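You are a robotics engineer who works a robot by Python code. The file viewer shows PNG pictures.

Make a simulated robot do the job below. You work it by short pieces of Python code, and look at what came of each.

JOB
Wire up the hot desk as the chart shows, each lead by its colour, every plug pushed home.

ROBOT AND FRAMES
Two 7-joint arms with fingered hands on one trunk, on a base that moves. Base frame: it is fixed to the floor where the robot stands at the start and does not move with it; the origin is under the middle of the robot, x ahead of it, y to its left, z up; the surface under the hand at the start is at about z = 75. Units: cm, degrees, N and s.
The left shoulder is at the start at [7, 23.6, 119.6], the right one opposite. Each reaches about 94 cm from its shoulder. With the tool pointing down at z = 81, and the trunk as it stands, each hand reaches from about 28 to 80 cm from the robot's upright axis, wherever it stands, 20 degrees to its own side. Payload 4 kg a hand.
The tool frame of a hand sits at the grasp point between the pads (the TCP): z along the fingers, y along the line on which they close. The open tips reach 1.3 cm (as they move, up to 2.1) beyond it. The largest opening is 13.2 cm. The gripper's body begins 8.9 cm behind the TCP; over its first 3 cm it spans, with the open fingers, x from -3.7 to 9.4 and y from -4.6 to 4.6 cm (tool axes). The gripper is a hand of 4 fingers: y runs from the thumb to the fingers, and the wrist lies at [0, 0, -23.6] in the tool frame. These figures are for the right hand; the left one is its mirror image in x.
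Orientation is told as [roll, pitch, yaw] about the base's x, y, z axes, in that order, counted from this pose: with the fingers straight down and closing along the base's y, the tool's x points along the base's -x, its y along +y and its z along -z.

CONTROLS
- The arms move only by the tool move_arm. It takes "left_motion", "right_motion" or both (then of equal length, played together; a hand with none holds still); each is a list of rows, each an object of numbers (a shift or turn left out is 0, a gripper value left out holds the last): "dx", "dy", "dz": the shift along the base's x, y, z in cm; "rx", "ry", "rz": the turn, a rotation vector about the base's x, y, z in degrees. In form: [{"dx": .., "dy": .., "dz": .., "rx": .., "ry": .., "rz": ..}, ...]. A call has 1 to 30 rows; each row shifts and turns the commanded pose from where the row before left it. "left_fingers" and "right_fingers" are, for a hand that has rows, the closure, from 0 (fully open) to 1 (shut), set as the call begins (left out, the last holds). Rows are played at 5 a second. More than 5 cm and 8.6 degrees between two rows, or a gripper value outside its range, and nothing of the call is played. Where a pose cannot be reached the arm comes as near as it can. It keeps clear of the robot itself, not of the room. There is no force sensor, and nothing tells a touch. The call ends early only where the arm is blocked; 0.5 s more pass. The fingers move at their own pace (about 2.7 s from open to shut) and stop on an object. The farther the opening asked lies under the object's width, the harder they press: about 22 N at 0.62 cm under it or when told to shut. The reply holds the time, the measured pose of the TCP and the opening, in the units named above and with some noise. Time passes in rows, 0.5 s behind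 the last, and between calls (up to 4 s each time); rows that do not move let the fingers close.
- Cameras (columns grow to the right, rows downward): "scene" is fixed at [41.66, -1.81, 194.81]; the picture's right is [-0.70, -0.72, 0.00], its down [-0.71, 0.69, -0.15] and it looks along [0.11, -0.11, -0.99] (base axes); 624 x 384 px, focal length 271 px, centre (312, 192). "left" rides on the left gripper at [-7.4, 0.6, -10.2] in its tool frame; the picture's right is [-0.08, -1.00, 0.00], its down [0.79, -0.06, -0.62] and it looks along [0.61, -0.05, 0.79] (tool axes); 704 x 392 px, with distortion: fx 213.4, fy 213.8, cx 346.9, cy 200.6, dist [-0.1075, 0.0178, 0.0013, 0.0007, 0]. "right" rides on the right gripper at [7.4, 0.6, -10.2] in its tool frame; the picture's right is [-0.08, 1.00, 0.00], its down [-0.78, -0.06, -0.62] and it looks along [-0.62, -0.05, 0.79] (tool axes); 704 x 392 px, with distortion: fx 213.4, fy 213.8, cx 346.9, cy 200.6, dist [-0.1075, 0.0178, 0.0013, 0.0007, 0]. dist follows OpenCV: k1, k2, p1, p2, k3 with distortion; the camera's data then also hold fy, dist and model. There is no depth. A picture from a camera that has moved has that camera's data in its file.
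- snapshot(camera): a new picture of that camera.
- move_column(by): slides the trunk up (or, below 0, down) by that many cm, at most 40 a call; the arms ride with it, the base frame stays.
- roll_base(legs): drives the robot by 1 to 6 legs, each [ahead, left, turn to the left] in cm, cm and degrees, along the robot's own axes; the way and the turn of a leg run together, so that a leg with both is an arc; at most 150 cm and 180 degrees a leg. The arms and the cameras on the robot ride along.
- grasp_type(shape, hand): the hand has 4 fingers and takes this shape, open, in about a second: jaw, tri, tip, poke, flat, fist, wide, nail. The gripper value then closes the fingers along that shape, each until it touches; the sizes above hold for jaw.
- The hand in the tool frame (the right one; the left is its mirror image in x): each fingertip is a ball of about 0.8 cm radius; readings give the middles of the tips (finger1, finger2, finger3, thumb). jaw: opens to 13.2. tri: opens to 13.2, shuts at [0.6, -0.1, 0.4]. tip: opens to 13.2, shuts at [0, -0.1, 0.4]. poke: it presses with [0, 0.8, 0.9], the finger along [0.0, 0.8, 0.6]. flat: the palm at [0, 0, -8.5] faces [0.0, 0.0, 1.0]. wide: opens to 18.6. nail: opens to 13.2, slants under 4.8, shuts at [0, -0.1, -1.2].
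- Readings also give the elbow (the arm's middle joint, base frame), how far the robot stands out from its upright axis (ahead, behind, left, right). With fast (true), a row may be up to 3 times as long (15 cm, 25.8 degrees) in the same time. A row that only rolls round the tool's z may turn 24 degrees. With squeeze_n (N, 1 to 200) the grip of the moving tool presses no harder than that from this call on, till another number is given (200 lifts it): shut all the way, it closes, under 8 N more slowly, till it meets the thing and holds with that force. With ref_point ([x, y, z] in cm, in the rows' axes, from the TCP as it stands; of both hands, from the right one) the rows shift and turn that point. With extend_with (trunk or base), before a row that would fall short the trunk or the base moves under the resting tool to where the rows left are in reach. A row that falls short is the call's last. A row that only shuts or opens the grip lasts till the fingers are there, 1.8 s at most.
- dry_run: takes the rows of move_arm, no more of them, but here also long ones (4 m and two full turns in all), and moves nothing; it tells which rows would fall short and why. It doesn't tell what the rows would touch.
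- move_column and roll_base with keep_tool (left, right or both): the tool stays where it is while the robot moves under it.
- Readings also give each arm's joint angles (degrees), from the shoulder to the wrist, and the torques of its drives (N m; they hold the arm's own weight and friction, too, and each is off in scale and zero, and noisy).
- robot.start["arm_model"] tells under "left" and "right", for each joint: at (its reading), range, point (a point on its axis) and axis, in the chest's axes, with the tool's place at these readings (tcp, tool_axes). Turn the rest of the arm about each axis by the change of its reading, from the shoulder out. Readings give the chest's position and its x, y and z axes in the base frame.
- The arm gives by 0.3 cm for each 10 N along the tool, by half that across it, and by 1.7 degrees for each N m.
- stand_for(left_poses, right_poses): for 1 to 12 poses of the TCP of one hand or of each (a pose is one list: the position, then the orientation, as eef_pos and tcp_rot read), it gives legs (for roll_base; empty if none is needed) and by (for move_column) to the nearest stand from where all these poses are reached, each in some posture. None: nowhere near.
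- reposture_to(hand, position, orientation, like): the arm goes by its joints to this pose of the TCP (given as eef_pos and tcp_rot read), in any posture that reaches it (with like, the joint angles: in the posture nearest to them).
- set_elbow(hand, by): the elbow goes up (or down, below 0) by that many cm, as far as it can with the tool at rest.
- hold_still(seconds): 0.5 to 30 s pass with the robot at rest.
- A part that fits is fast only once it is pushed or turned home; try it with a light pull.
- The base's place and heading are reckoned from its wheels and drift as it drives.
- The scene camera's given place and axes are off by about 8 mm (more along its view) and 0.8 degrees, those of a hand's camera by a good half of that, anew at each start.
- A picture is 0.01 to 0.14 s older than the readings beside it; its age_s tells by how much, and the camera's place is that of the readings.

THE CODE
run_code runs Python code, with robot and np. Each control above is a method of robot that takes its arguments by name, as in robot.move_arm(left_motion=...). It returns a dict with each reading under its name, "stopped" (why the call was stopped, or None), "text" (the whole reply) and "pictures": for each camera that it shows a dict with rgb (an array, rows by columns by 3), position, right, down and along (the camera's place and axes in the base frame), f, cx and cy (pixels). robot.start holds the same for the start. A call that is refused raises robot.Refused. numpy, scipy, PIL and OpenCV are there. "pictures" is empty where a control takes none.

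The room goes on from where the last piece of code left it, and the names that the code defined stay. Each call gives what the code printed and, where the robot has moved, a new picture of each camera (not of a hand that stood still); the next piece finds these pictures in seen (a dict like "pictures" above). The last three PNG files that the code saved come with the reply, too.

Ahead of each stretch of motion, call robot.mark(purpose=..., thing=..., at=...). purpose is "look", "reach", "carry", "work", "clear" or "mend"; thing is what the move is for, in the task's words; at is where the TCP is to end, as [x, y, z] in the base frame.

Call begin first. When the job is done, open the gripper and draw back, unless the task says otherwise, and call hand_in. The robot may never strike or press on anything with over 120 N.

Request:
begin()

```text
The code runs in /workdir/runs/start0.
clock: 0.0
left_eef_pos: [56.95, 7.98, 106.81]
left_tcp_rot: [0.1, 0.2, 0.0]
left_grip_width: 13.21
left_shape: jaw
left_fingertips: [[-2.29, 7.35, 0.48], [-0.01, 7.38, 0.5], [2.3, 7.35, 0.5], [0.04, -7.61, 0.4]]
left_joint angles: [125.5, 13.4, -113.7, 82.1, -81.2, 35.9, -115.8]
left_joint torques: [20.11, 3.31, 5.11, -5.03, 0.03, 0.02, -0.2]
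left_elbow: [35.71, 28.8, 138.6]
right_eef_pos: [43.85, -34.89, 100.67]
right_tcp_rot: [0.0, 0.1, -0.1]
right_grip_width: 13.2
right_shape: jaw
right_fingertips: [[2.29, 7.41, 0.51], [-0.02, 7.36, 0.55], [-2.31, 7.44, 0.53], [-0.03, -7.5, 0.43]]
right_joint angles: [-24.5, 129.6, 27.4, 121.5, -67.2, 28.0, 55.3]
right_joint torques: [12.59, 9.15, 6.82, -4.42, 0.21, -0.11, 0.02]
right_elbow: [18.98, -49.3, 139.27]
trunk travel left (down, up): [-67.5, 26.5]
robot x, y, heading: [0.32, 0.35, -0.0]
stands out: [67.0, 28.8, 36.5, 58.0]
chest position: [0.45, -0.07, 119.52]
chest axes: [[1.0, 0.0, -0.0034], [0.0, 1.0, 0.0011], [0.0034, -0.0011, 1.0]]
at 0 s; pictures: scene, right, left
```

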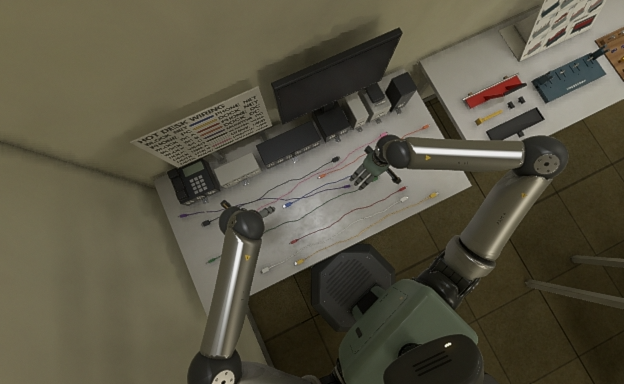

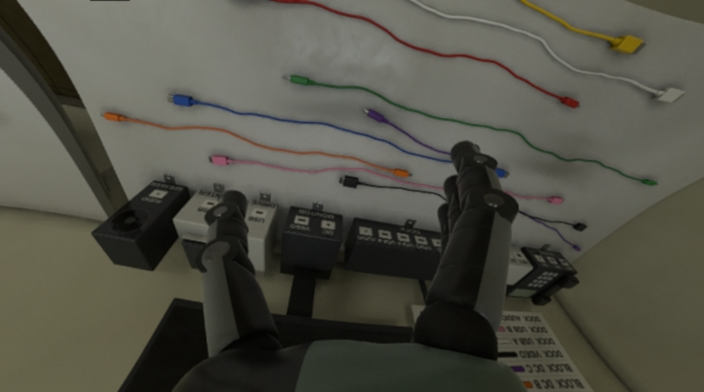

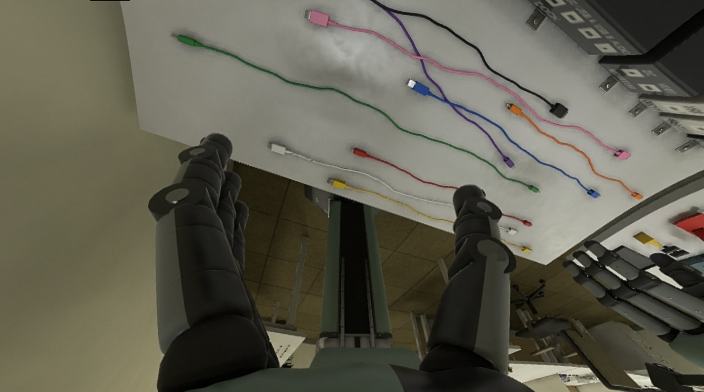

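```python
import cv2, numpy as np, json
from PIL import Image
s=robot.start
print(s.keys())
for k,p in s['pictures'].items():
    print(k,{a:b for a,b in p.items() if a!='rgb'}, p['rgb'].shape)
print(s['arm_model'])
def up(img,box,k,name):
    x0,y0,x1,y1=box
    im=Image.fromarray(img[y0:y1,x0:x1]).resize(((x1-x0)*k,(y1-y0)*k),Image.LANCZOS)
    im.save(name)
up(s['pictures']['scene']['rgb'],(120,20,480,320),4,'a.png')
up(s['pictures']['scene']['rgb'],(125,75,285,175),8,'b.png')
up(s['pictures']['right']['rgb'][::-1,::-1].copy(),(0,0,704,392),2,'c.png')
```

```text
dict_keys(['stopped', 'text', 'clock', 'left_eef_pos', 'left_tcp_rot', 'left_grip_width', 'left_shape', 'left_fingertips', 'left_joint angles', 'left_joint torques', 'left_elbow', 'right_eef_pos', 'right_tcp_rot', 'right_grip_width', 'right_shape', 'right_fingertips', 'right_joint angles', 'right_joint torques', 'right_elbow', 'trunk travel left (down, up)', 'robot x, y, heading', 'stands out', 'chest position', 'chest axes', 'pictures', 'arm_model'])
scene {'position': array([ 41.66,  -1.81, 194.81]), 'right': array([-0.6979, -0.7162,  0.    ]), 'down': array([-0.7078,  0.6897, -0.1528]), 'along': array([ 0.1094, -0.1066, -0.9883]), 'f': 270.7, 'cx': 312.0, 'cy': 192.0, 'age_s': 0.128} (384, 624, 3)
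right {'position': array([ 36.54, -34.41, 110.93]), 'right': array([7.870e-02, 9.969e-01, 7.000e-04]), 'down': array([ 0.7851, -0.0623,  0.6163]), 'along': array([ 0.6143, -0.0479, -0.7876]), 'f': 213.4, 'cx': 346.9, 'cy': 200.6, 'fy': 213.8, 'dist': array([-0.1075,  0.0178,  0.0013,  0.0007,  0.    ]), 'model': 'radial', 'age_s': 0.124} (392, 704, 3)
left {'position': array([ 64.31,   8.47, 116.81]), 'right': array([ 7.77e-02, -9.97e-01, -6.00e-04]), 'down': array([-0.7839, -0.0615,  0.6178]), 'along': array([-0.616 , -0.0476, -0.7863]), 'f': 213.4, 'cx': 346.9, 'cy': 200.6, 'fy': 213.8, 'dist': array([-0.1075,  0.0178,  0.0013,  0.0007,  0.    ]), 'model': 'radial', 'age_s': 0.123} (392, 704, 3)
{'left': {'at': [125.5, 13.41, -113.66, 82.08, -81.15, 35.87, -115.79], 'range': [[-66.0, 170.0], [-23.0, 147.0], [-147.0, 147.0], [2.0, 144.0], [-84.0, 84.0], [-115.0, 115.0], [-172.0, 172.0]], 'point': [[6.59, 16.36, 0.03], [6.59, 23.68, 0.02], [14.83, 26.11, 5.94], [35.31, 28.96, 19.1], [51.93, 6.24, 17.56], [56.1, 8.23, 11.23], [56.13, 8.23, 5.73]], 'axis': [[0.0, -1.0, 0.0011], [-0.5835, 0.0009, 0.8121], [-0.79, -0.2325, -0.5673], [0.4589, 0.3895, -0.7986], [-0.7264, -0.3532, -0.5896], [-0.435, 0.9004, -0.0034], [-0.0055, 0.0011, 1.0]], 'slides': [False, False, False, False, False, False, False], 'tcp': [56.23, 8.21, -12.41], 'tool_axes': [[-1.0, 0.0001, -0.0055], [0.0001, 1.0, -0.0011], [0.0055, -0.0011, -1.0]]}, 'right': {'at': [-24.47, 129.58, 27.41, 121.53, -67.16, 27.97, 55.26], 'range': [[-66.0, 170.0], [-23.0, 147.0], [-147.0, 147.0], [2.0, 144.0], [-84.0, 84.0], [-115.0, 115.0], [-172.0, 172.0]], 'point': [[6.59, -16.09, 0.07], [6.59, -23.42, 0.08], [9.32, -31.44, 6.14], [18.69, -49.25, 20.15], [39.93, -32.54, 12.12], [42.99, -34.65, 5.21], [43.02, -34.66, -0.29]],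 'axis': [[0.0, -1.0, 0.0011], [-0.9116, 0.0005, 0.4111], [0.262, -0.77, 0.5817], [-0.1384, 0.5666, 0.8123], [0.7228, -0.5029, 0.4739], [0.5702, 0.8215, 0.0021], [0.0059, -0.0015, -1.0]], 'slides': [False, False, False, False, False, False, False], 'tcp': [43.13, -34.68, -18.43], 'tool_axes': [[-1.0, 0.0005, -0.0059], [0.0005, 1.0, -0.0015], [0.0059, -0.0015, -1.0]]}}
at 0 s; pictures: a.png, b.png, c.png
```

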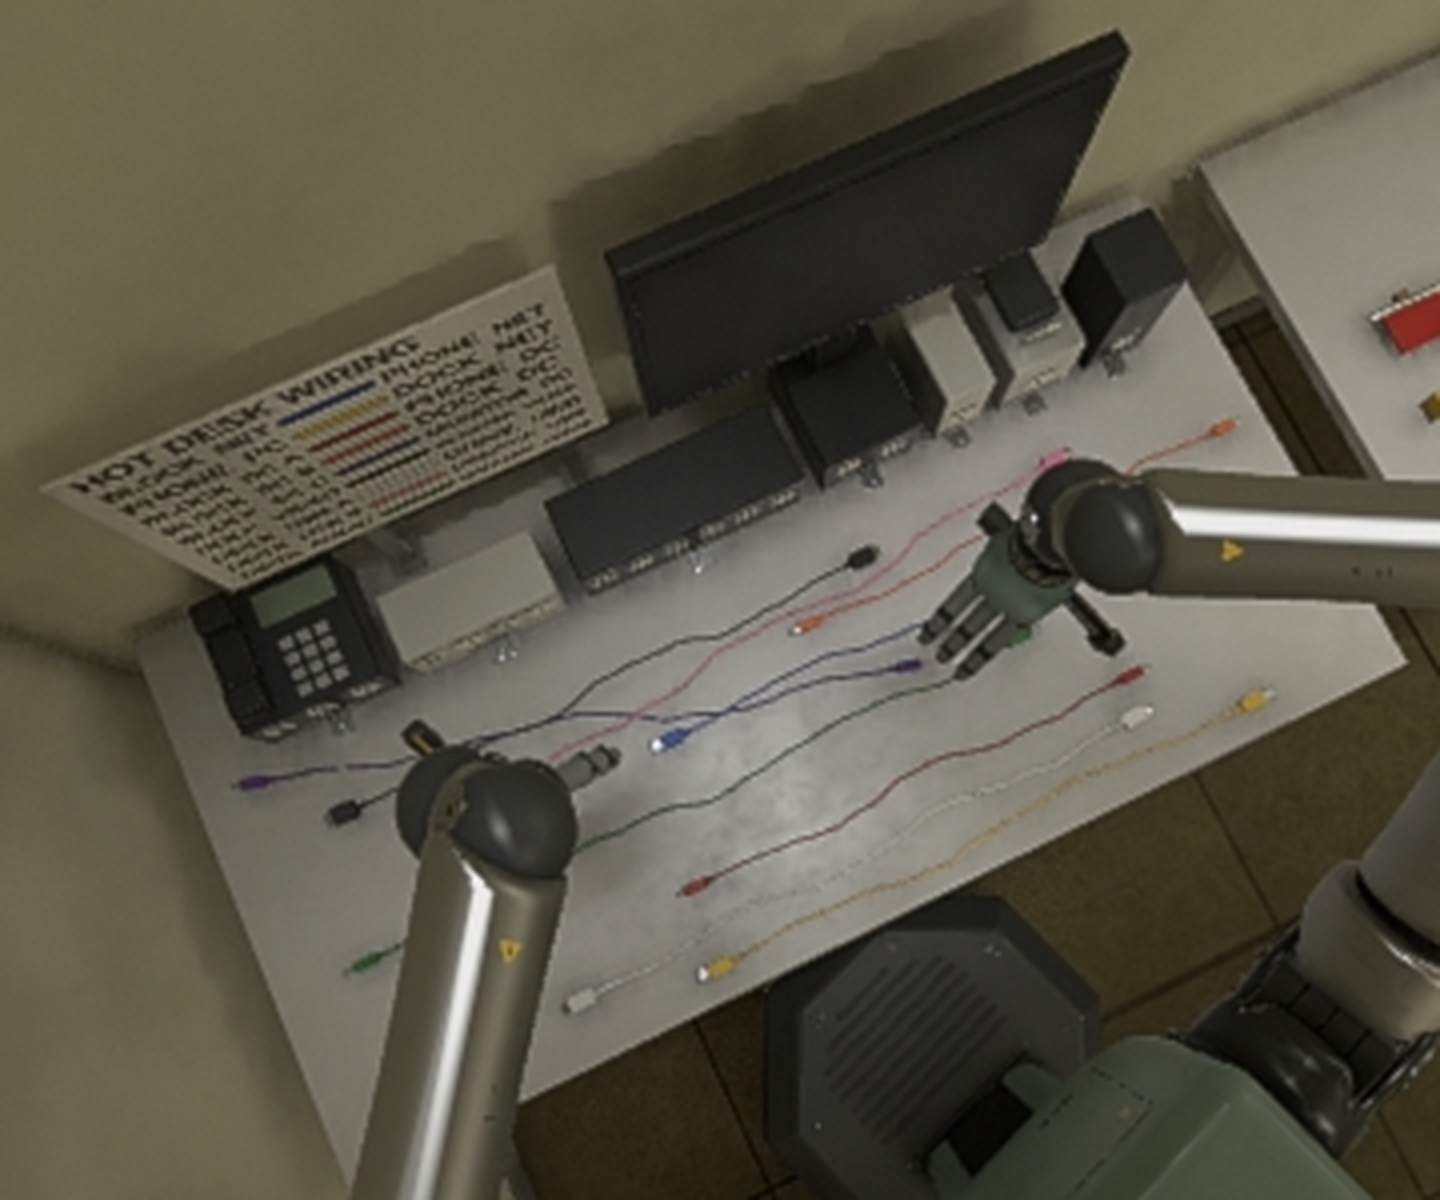

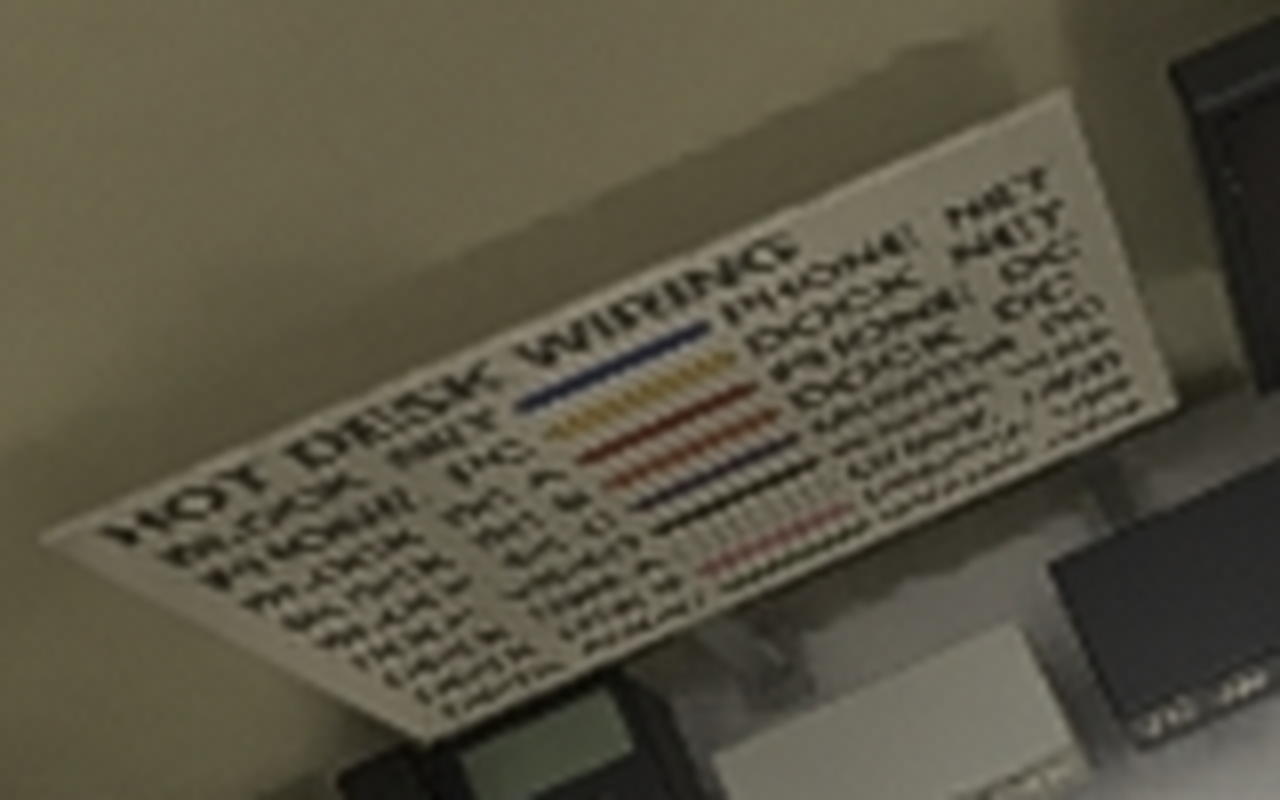

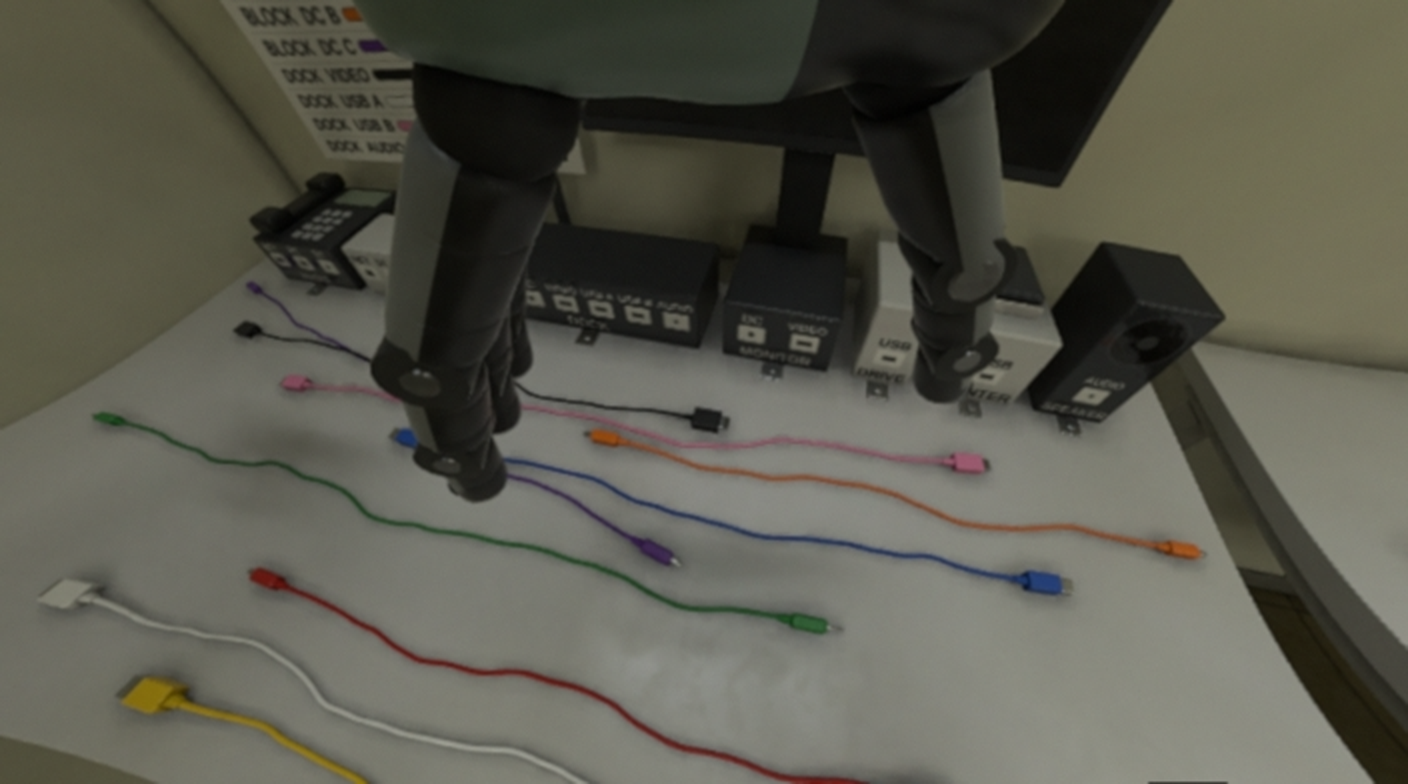

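```python
from scipy.spatial.transform import Rotation as Rot
def camR(p): return np.array([p['right'],p['down'],p['along']],float)
def proj(p,P):
    P=np.asarray(P,float); X=(P-np.asarray(p['position']))@camR(p).T
    z=np.maximum(X[...,2],1e-3); x=X[...,0]/z; y=X[...,1]/z
    if 'dist' in p:
        k1,k2,p1,p2,k3=p['dist']; r2=x*x+y*y
        d=1+k1*r2+k2*r2*r2
        x,y=x*d+2*p1*x*y+p2*(r2+2*x*x), y*d+p1*(r2+2*y*y)+2*p2*x*y
    return np.stack([x*p['f']+p['cx'],y*p.get('fy',p['f'])+p['cy']],-1)
def ray(p,u,v):
    x0=(u-p['cx'])/p['f']; y0=(v-p['cy'])/p.get('fy',p['f']); x,y=x0,y0
    if 'dist' in p:
        k1,k2,p1,p2,k3=p['dist']
        for i in range(60):
            r2=x*x+y*y; d=1+k1*r2+k2*r2*r2
            x=(x0-2*p1*x*y-p2*(r2+2*x*x))/d; y=(y0-p1*(r2+2*y*y)-2*p2*x*y)/d
    r=np.array([x,y,1.])@camR(p); return r/np.linalg.norm(r)
def hit(p,u,v,z=75.):
    r=ray(p,u,v); o=np.asarray(p['position'],float); return o+r*(z-o[2])/r[2]
def rect(p,O,A,B,na,nb,k):
    # picture on plane O + a*A + b*B ; a across, b down
    a,b=np.meshgrid(np.arange(int(na*k))/k,np.arange(int(nb*k))/k)
    P=np.asarray(O,float)+a[...,None]*np.asarray(A,float)+b[...,None]*np.asarray(B,float)
    uv=proj(p,P).astype(np.float32)
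    return cv2.remap(p['rgb'],uv[...,0],uv[...,1],cv2.INTER_CUBIC)
P0=s['pictures']
sc=P0['scene']
for n,(u,v) in dict(backleft=(135,640),frontright=(1407,660),backright=(1143,196),front=(520,1103),left=(355,1175)).items():
    print(n,hit(sc,120+u/4-.5,20+v/4-.5).round(1))
for n,(u,v) in dict(frontleft=(141,129),frontright=(549,263),left=(122,5)).items():
    print(n,hit(P0['left'],u,v).round(1))
for nm in P0:
    im=rect(P0[nm],(120,70,75),(0,-1,0),(-1,0,0),170,120,8)
    Image.fromarray(im).save(nm+'_r.png')
```

```text
backleft [109.   32.6  75. ]
frontright [  7.4 -68.4  75. ]
backright [ 66.7 -88.9  75. ]
front [41.7 35.  75. ]
left [48.4 52.3 75. ]
frontleft [47.8 52.  75. ]
frontright [  8.2 -71.1  75. ]
left [68.6 45.  75. ]
at 0 s; pictures: scene_r.png, right_r.png, left_r.png
```

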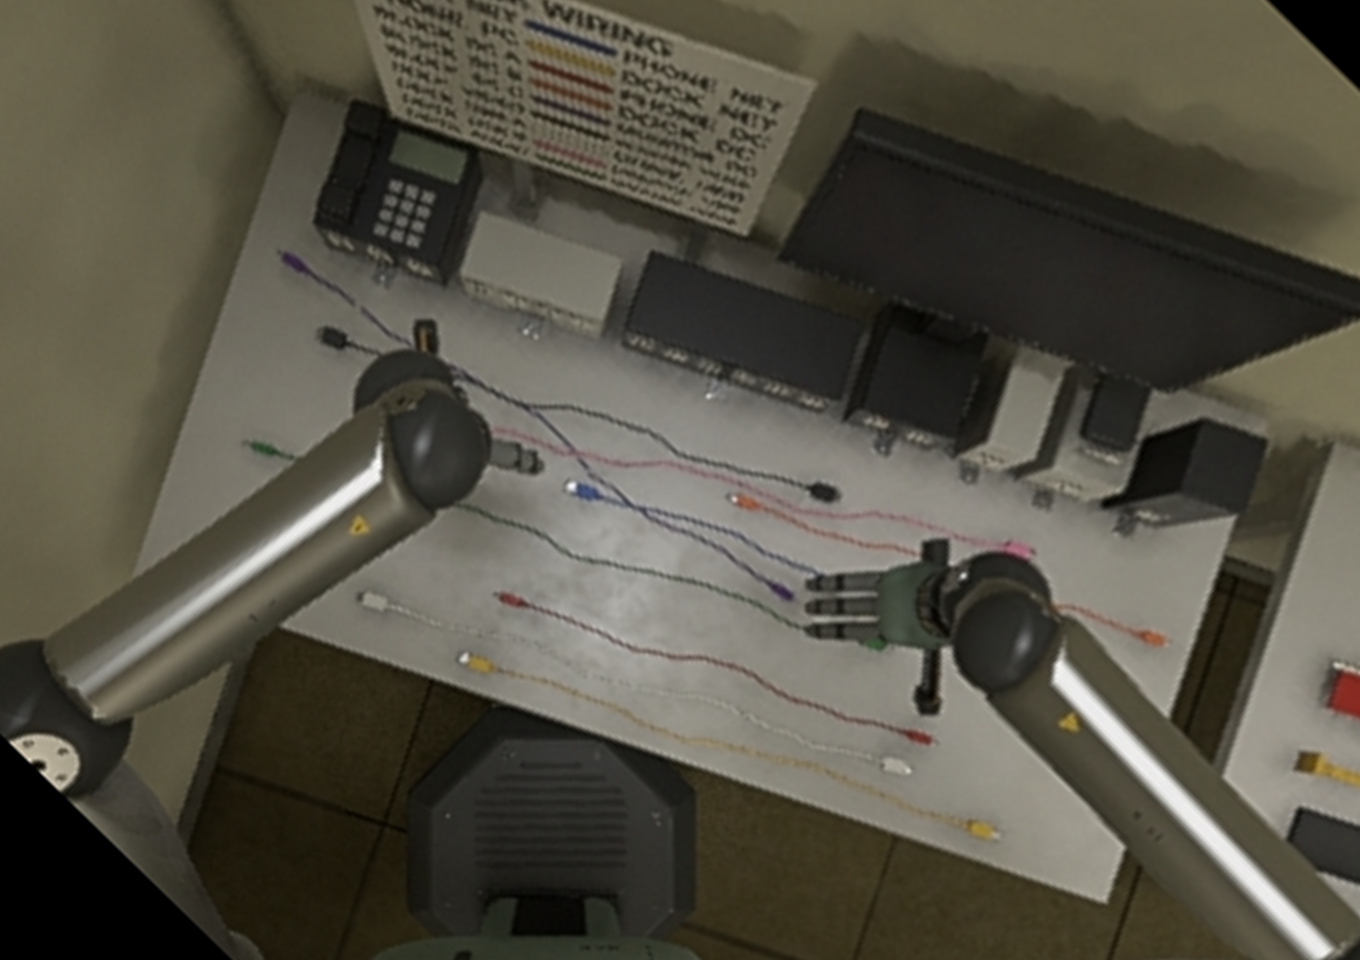

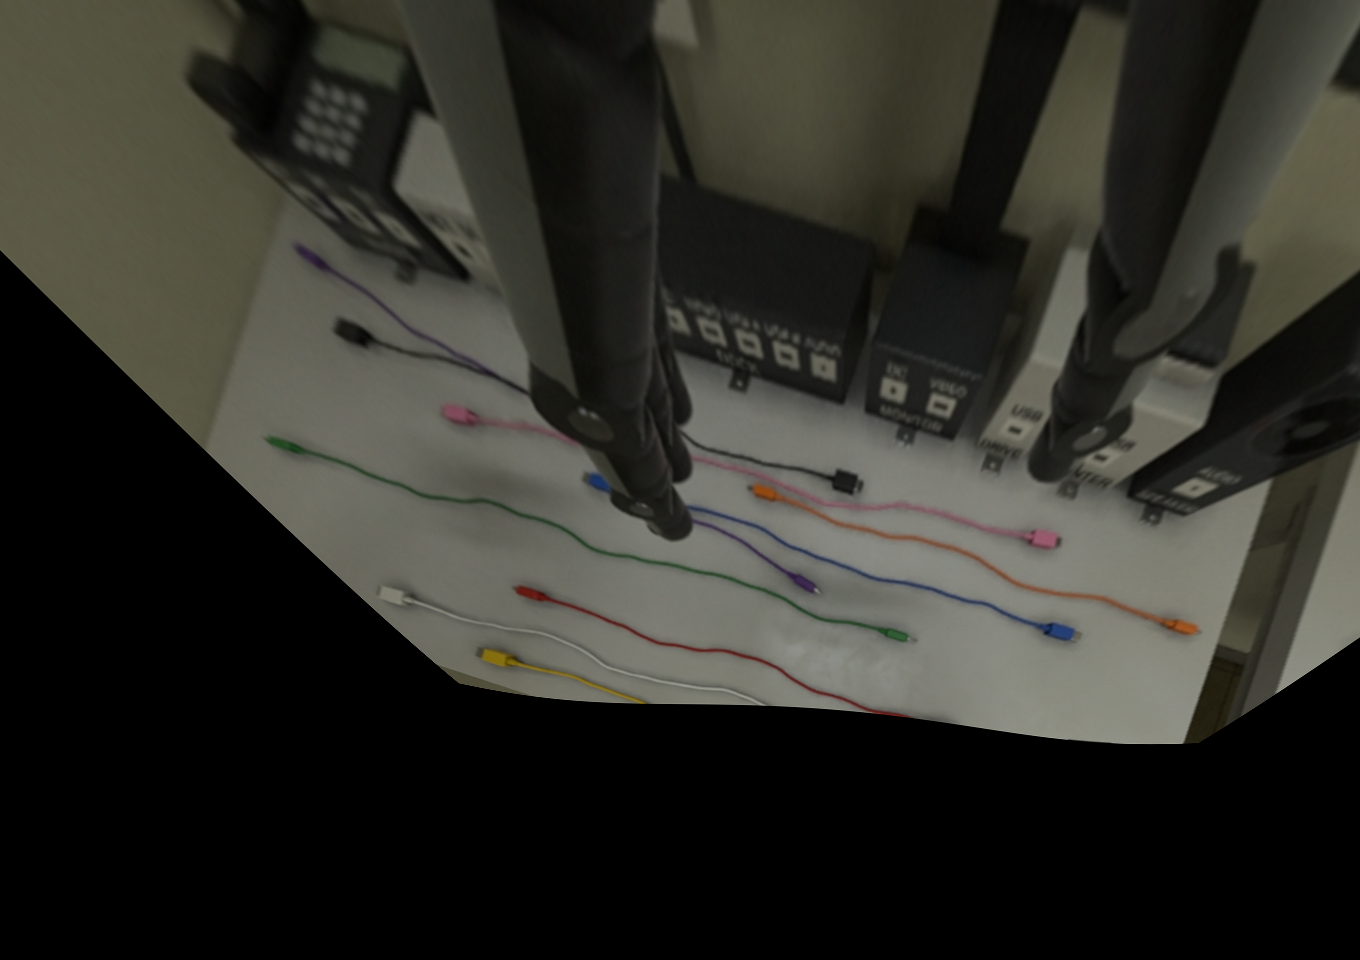

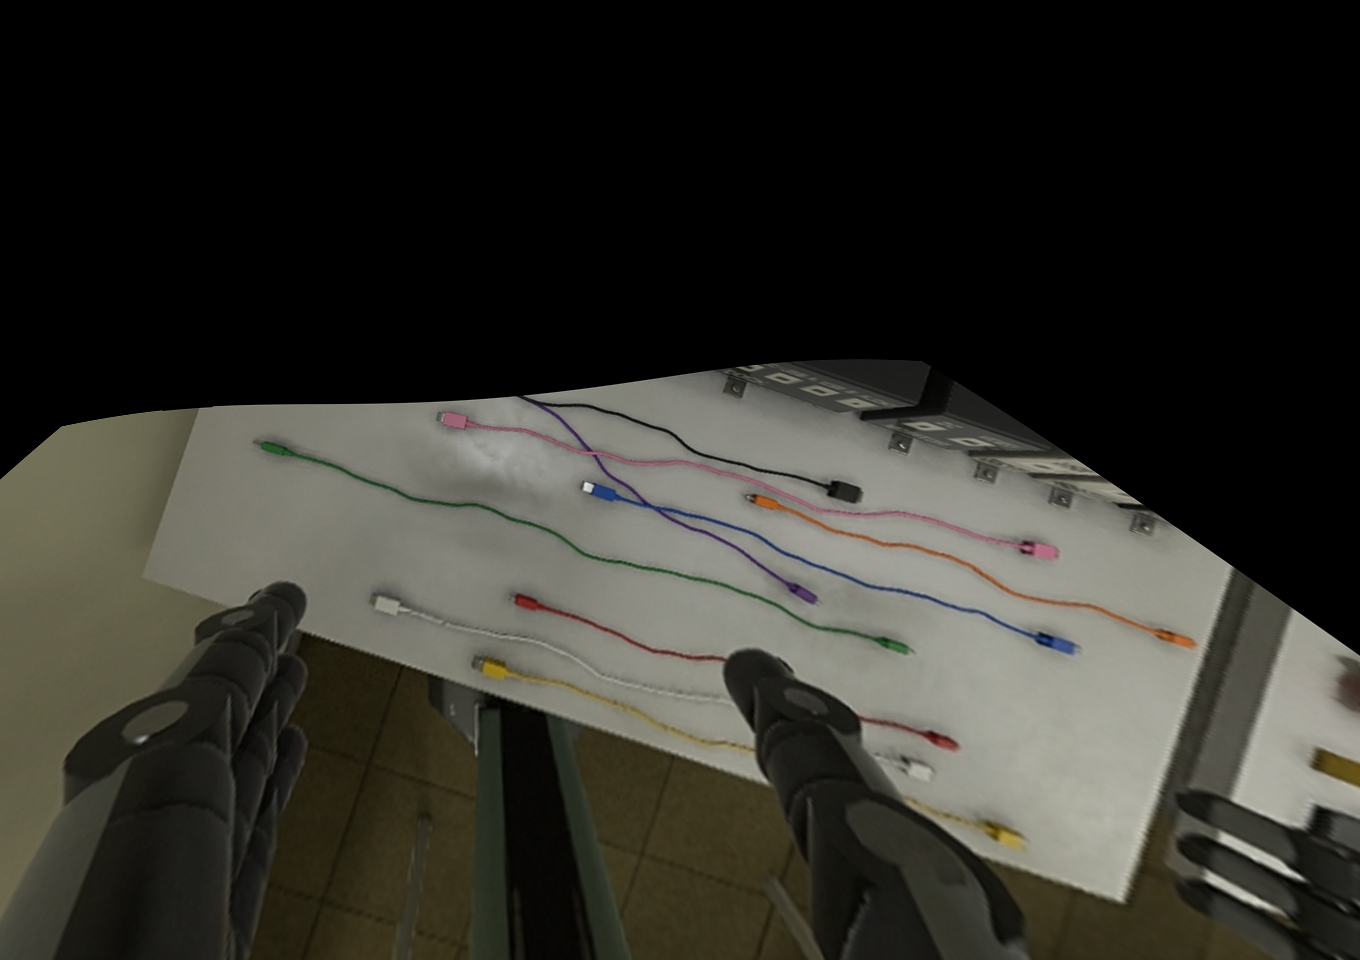

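```python
L=P0['left']['rgb']; Rr=P0['right']['rgb']
def tile(img,pts,r=22,k=8,cols=4,rot=False):
    ts=[]
    pad=np.pad(img,((r,r),(r,r),(0,0)))
    for (u,v) in pts:
        u=int(round(u));v=int(round(v))
        t=pad[v:v+2*r,u:u+2*r]
        if rot: t=t[::-1,::-1]
        ts.append(cv2.resize(np.ascontiguousarray(t),None,fx=k,fy=k,interpolation=cv2.INTER_CUBIC))
    while len(ts)%cols: ts.append(np.zeros_like(ts[0]))
    return np.vstack([np.hstack(ts[i:i+cols]) for i in range(0,len(ts),cols)])
Image.fromarray(tile(L,[(186,40),(317,17),(418,88),(513,108),(560,110),(508,162),(277,148),(359,153),(338,184),(622,155),(592,193),(533,188)])).save('a.png')
Image.fromarray(tile(Rr,[(628,44),(669,95),(570,102),(298,80),(375,116),(181,100),(113,118),(219,160),(349,181),(401,173),(555,199),(580,226)],rot=True)).save('b.png')
g=(255*(Rr[::-1,::-1]/255.)**0.7).astype(np.uint8)
up(g,(250,110,620,230),4,'c.png')
```

```text
at 0 s; pictures: a.png, b.png, c.png
```

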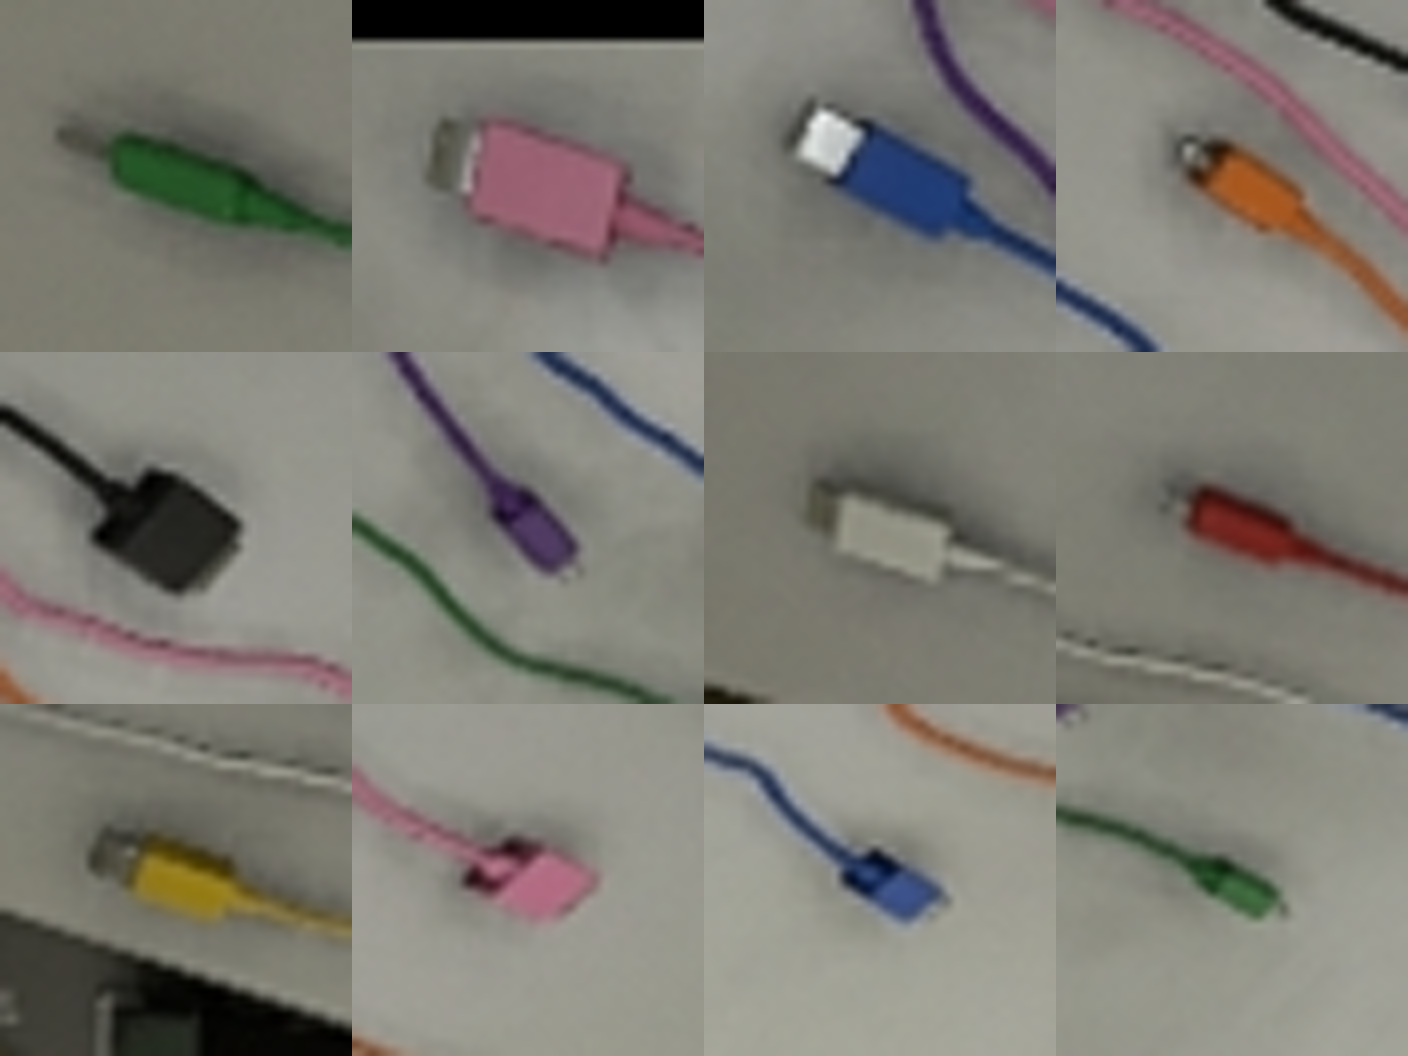

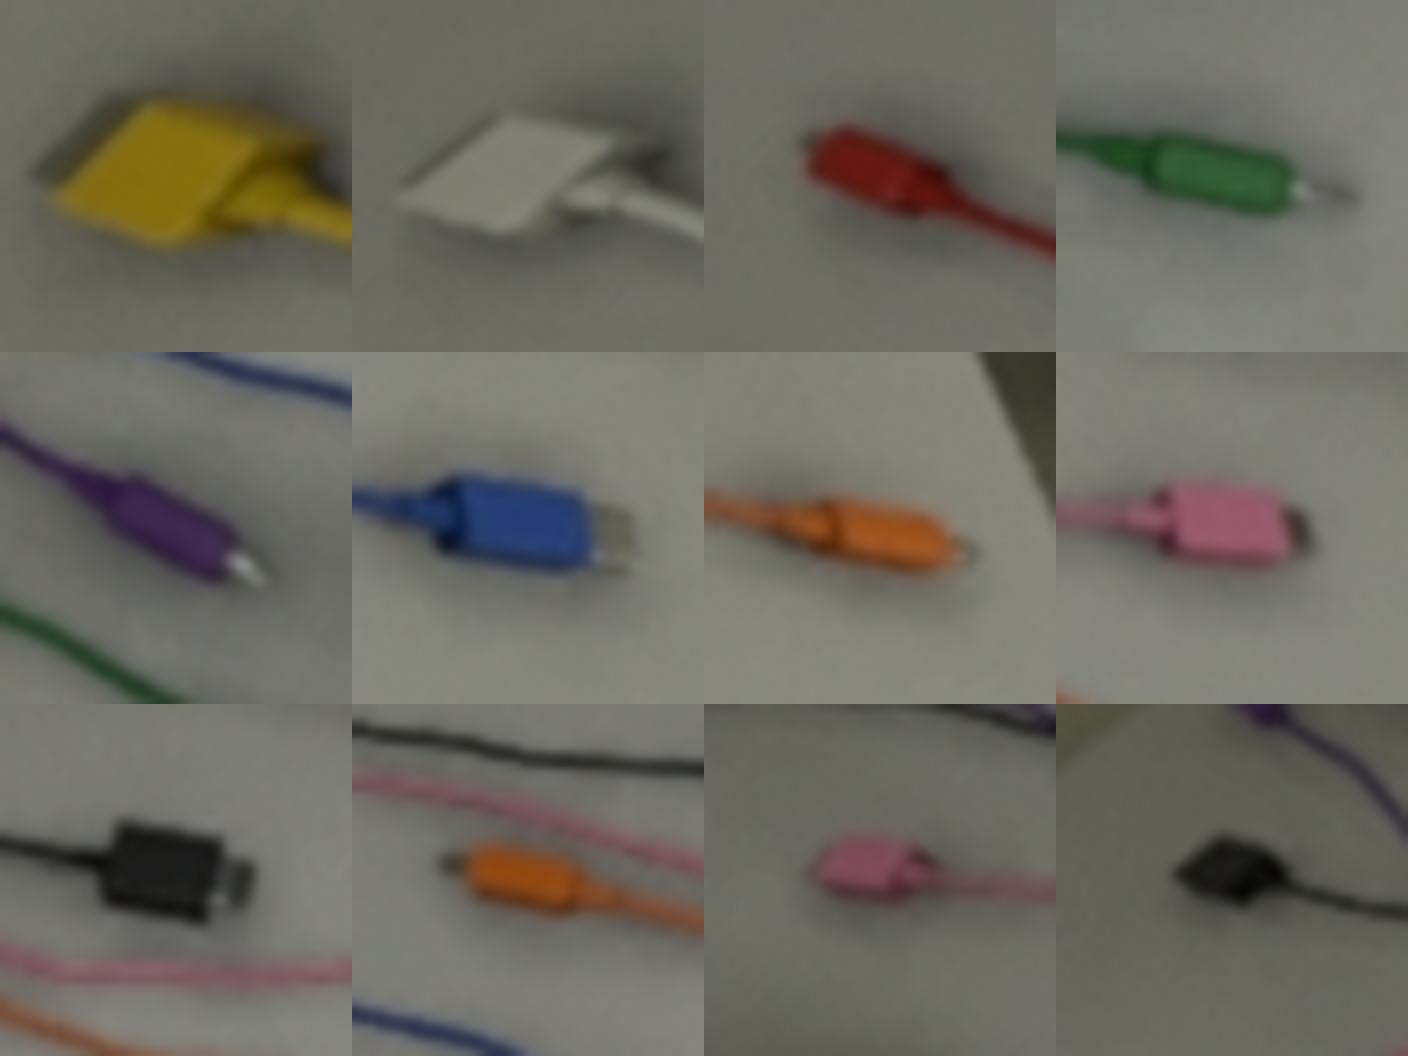

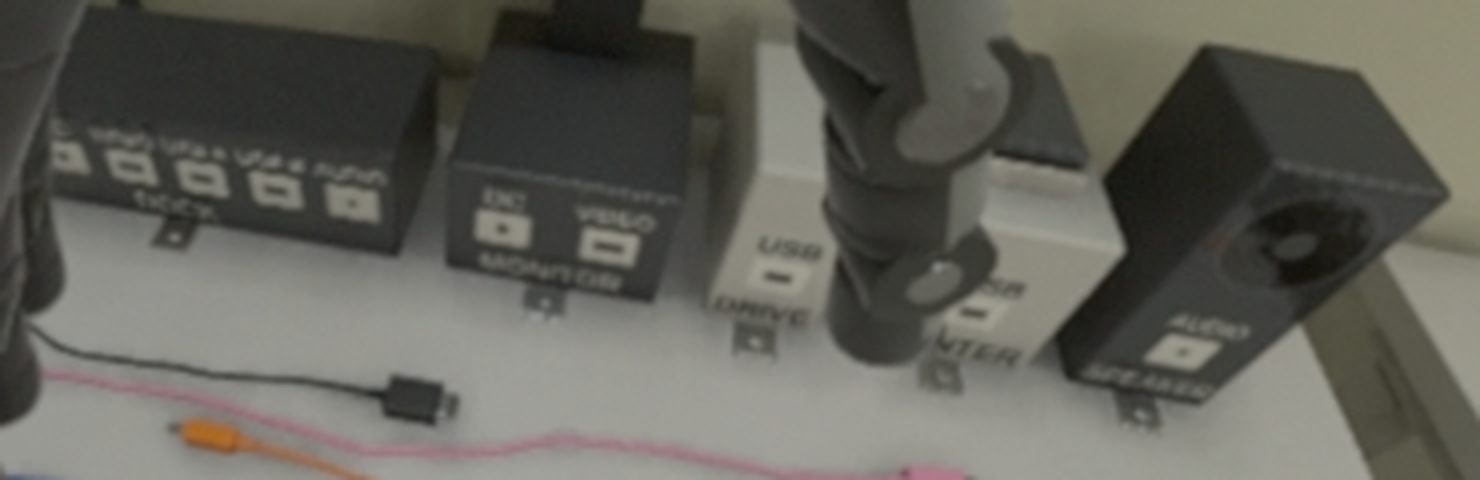

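```python
TH=np.radians(-18.2)
def setD(th):
    global EU,EV,RD
    EU=np.array([np.cos(th),np.sin(th),0]); EV=np.array([-np.sin(th),np.cos(th),0]); RD=np.array([EU,EV,[0,0,1.]]).T
setD(TH)
EZ=np.array([0,0,1.])
def D2B(p): return np.asarray(p,float)@RD.T
def B2D(p): return np.asarray(p,float)@RD
def topview(p,z=75.3,u=(25,95),v=(-68,68),k=10,grid=10,gam=0.8):
    im=rect(p,D2B((u[1],v[1],z)),-EV,-EU,v[1]-v[0],u[1]-u[0],k)
    im=(255*(im/255.)**gam).astype(np.uint8)
    if grid:
        for vv in np.arange(np.ceil(v[0]/grid)*grid,v[1],grid):
            x=int(round((v[1]-vv)*k)); cv2.line(im,(x,0),(x,8),(0,255,255),1); cv2.putText(im,'%g'%vv,(x-8,22),0,0.45,(0,255,255),1)
            for uu in np.arange(np.ceil(u[0]/grid)*grid,u[1],grid):
                y=int(round((u[1]-uu)*k)); cv2.circle(im,(x,y),1,(0,255,255),-1)
        for uu in np.arange(np.ceil(u[0]/grid)*grid,u[1],grid):
            y=int(round((u[1]-uu)*k)); cv2.putText(im,'%g'%uu,(2,y+4),0,0.45,(0,255,255),1)
    return im
Image.fromarray(topview(P0['scene'])).save('a.png')
Image.fromarray(np.vstack([topview(P0['left'],u=(25,85)),topview(P0['right'],u=(25,85))])).save('b.png')
def tri(obs):
    A=np.zeros((3,3));b=np.zeros(3)
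    for p,u,v in obs:
        r=ray(p,u,v);M=np.eye(3)-np.outer(r,r);A+=M;b+=M@np.asarray(p['position'])
    return np.linalg.solve(A,b)
def S(u,v): return (sc,120+u/4-.5,20+v/4-.5)
def Rv(u,v): return (P0['right'],703.5-u/2,391.5-v/2)
for n,o in dict(monBR=[S(1040,243),Rv(1058,184)],spkTFR=[S(1188,277),Rv(1225,317)],spkTFL=[S(1127,305),Rv(1137,300)],dockTFR=[S(802,478),Rv(707,292)],monbTFR=[S(920,420),Rv(840,320)],chartBR=[S(608,421),Rv(586,174)],chartBL=[S(233,590),Rv(327,155)],drvTFL=[S(950,402),Rv(875,308)],prnTFR=[S(1083,345),Rv(1062,345)]).items():
    print(n,B2D(tri(o)).round(1))
```

```text
monBR [ 81.9 -39.5  96.4]
spkTFR [ 73.6 -52.3  93. ]
spkTFL [ 73.6 -45.5  92.9]
dockTFR [ 76.1 -11.3  82.9]
monbTFR [ 75.2 -24.8  83.8]
chartBR [88.9  5.8 87.4]
chartBL [89.4 48.1 87.5]
drvTFL [ 74.6 -27.5  86.6]
prnTFR [ 73.3 -42.4  87.8]
at 0 s; pictures: a.png, b.png
```

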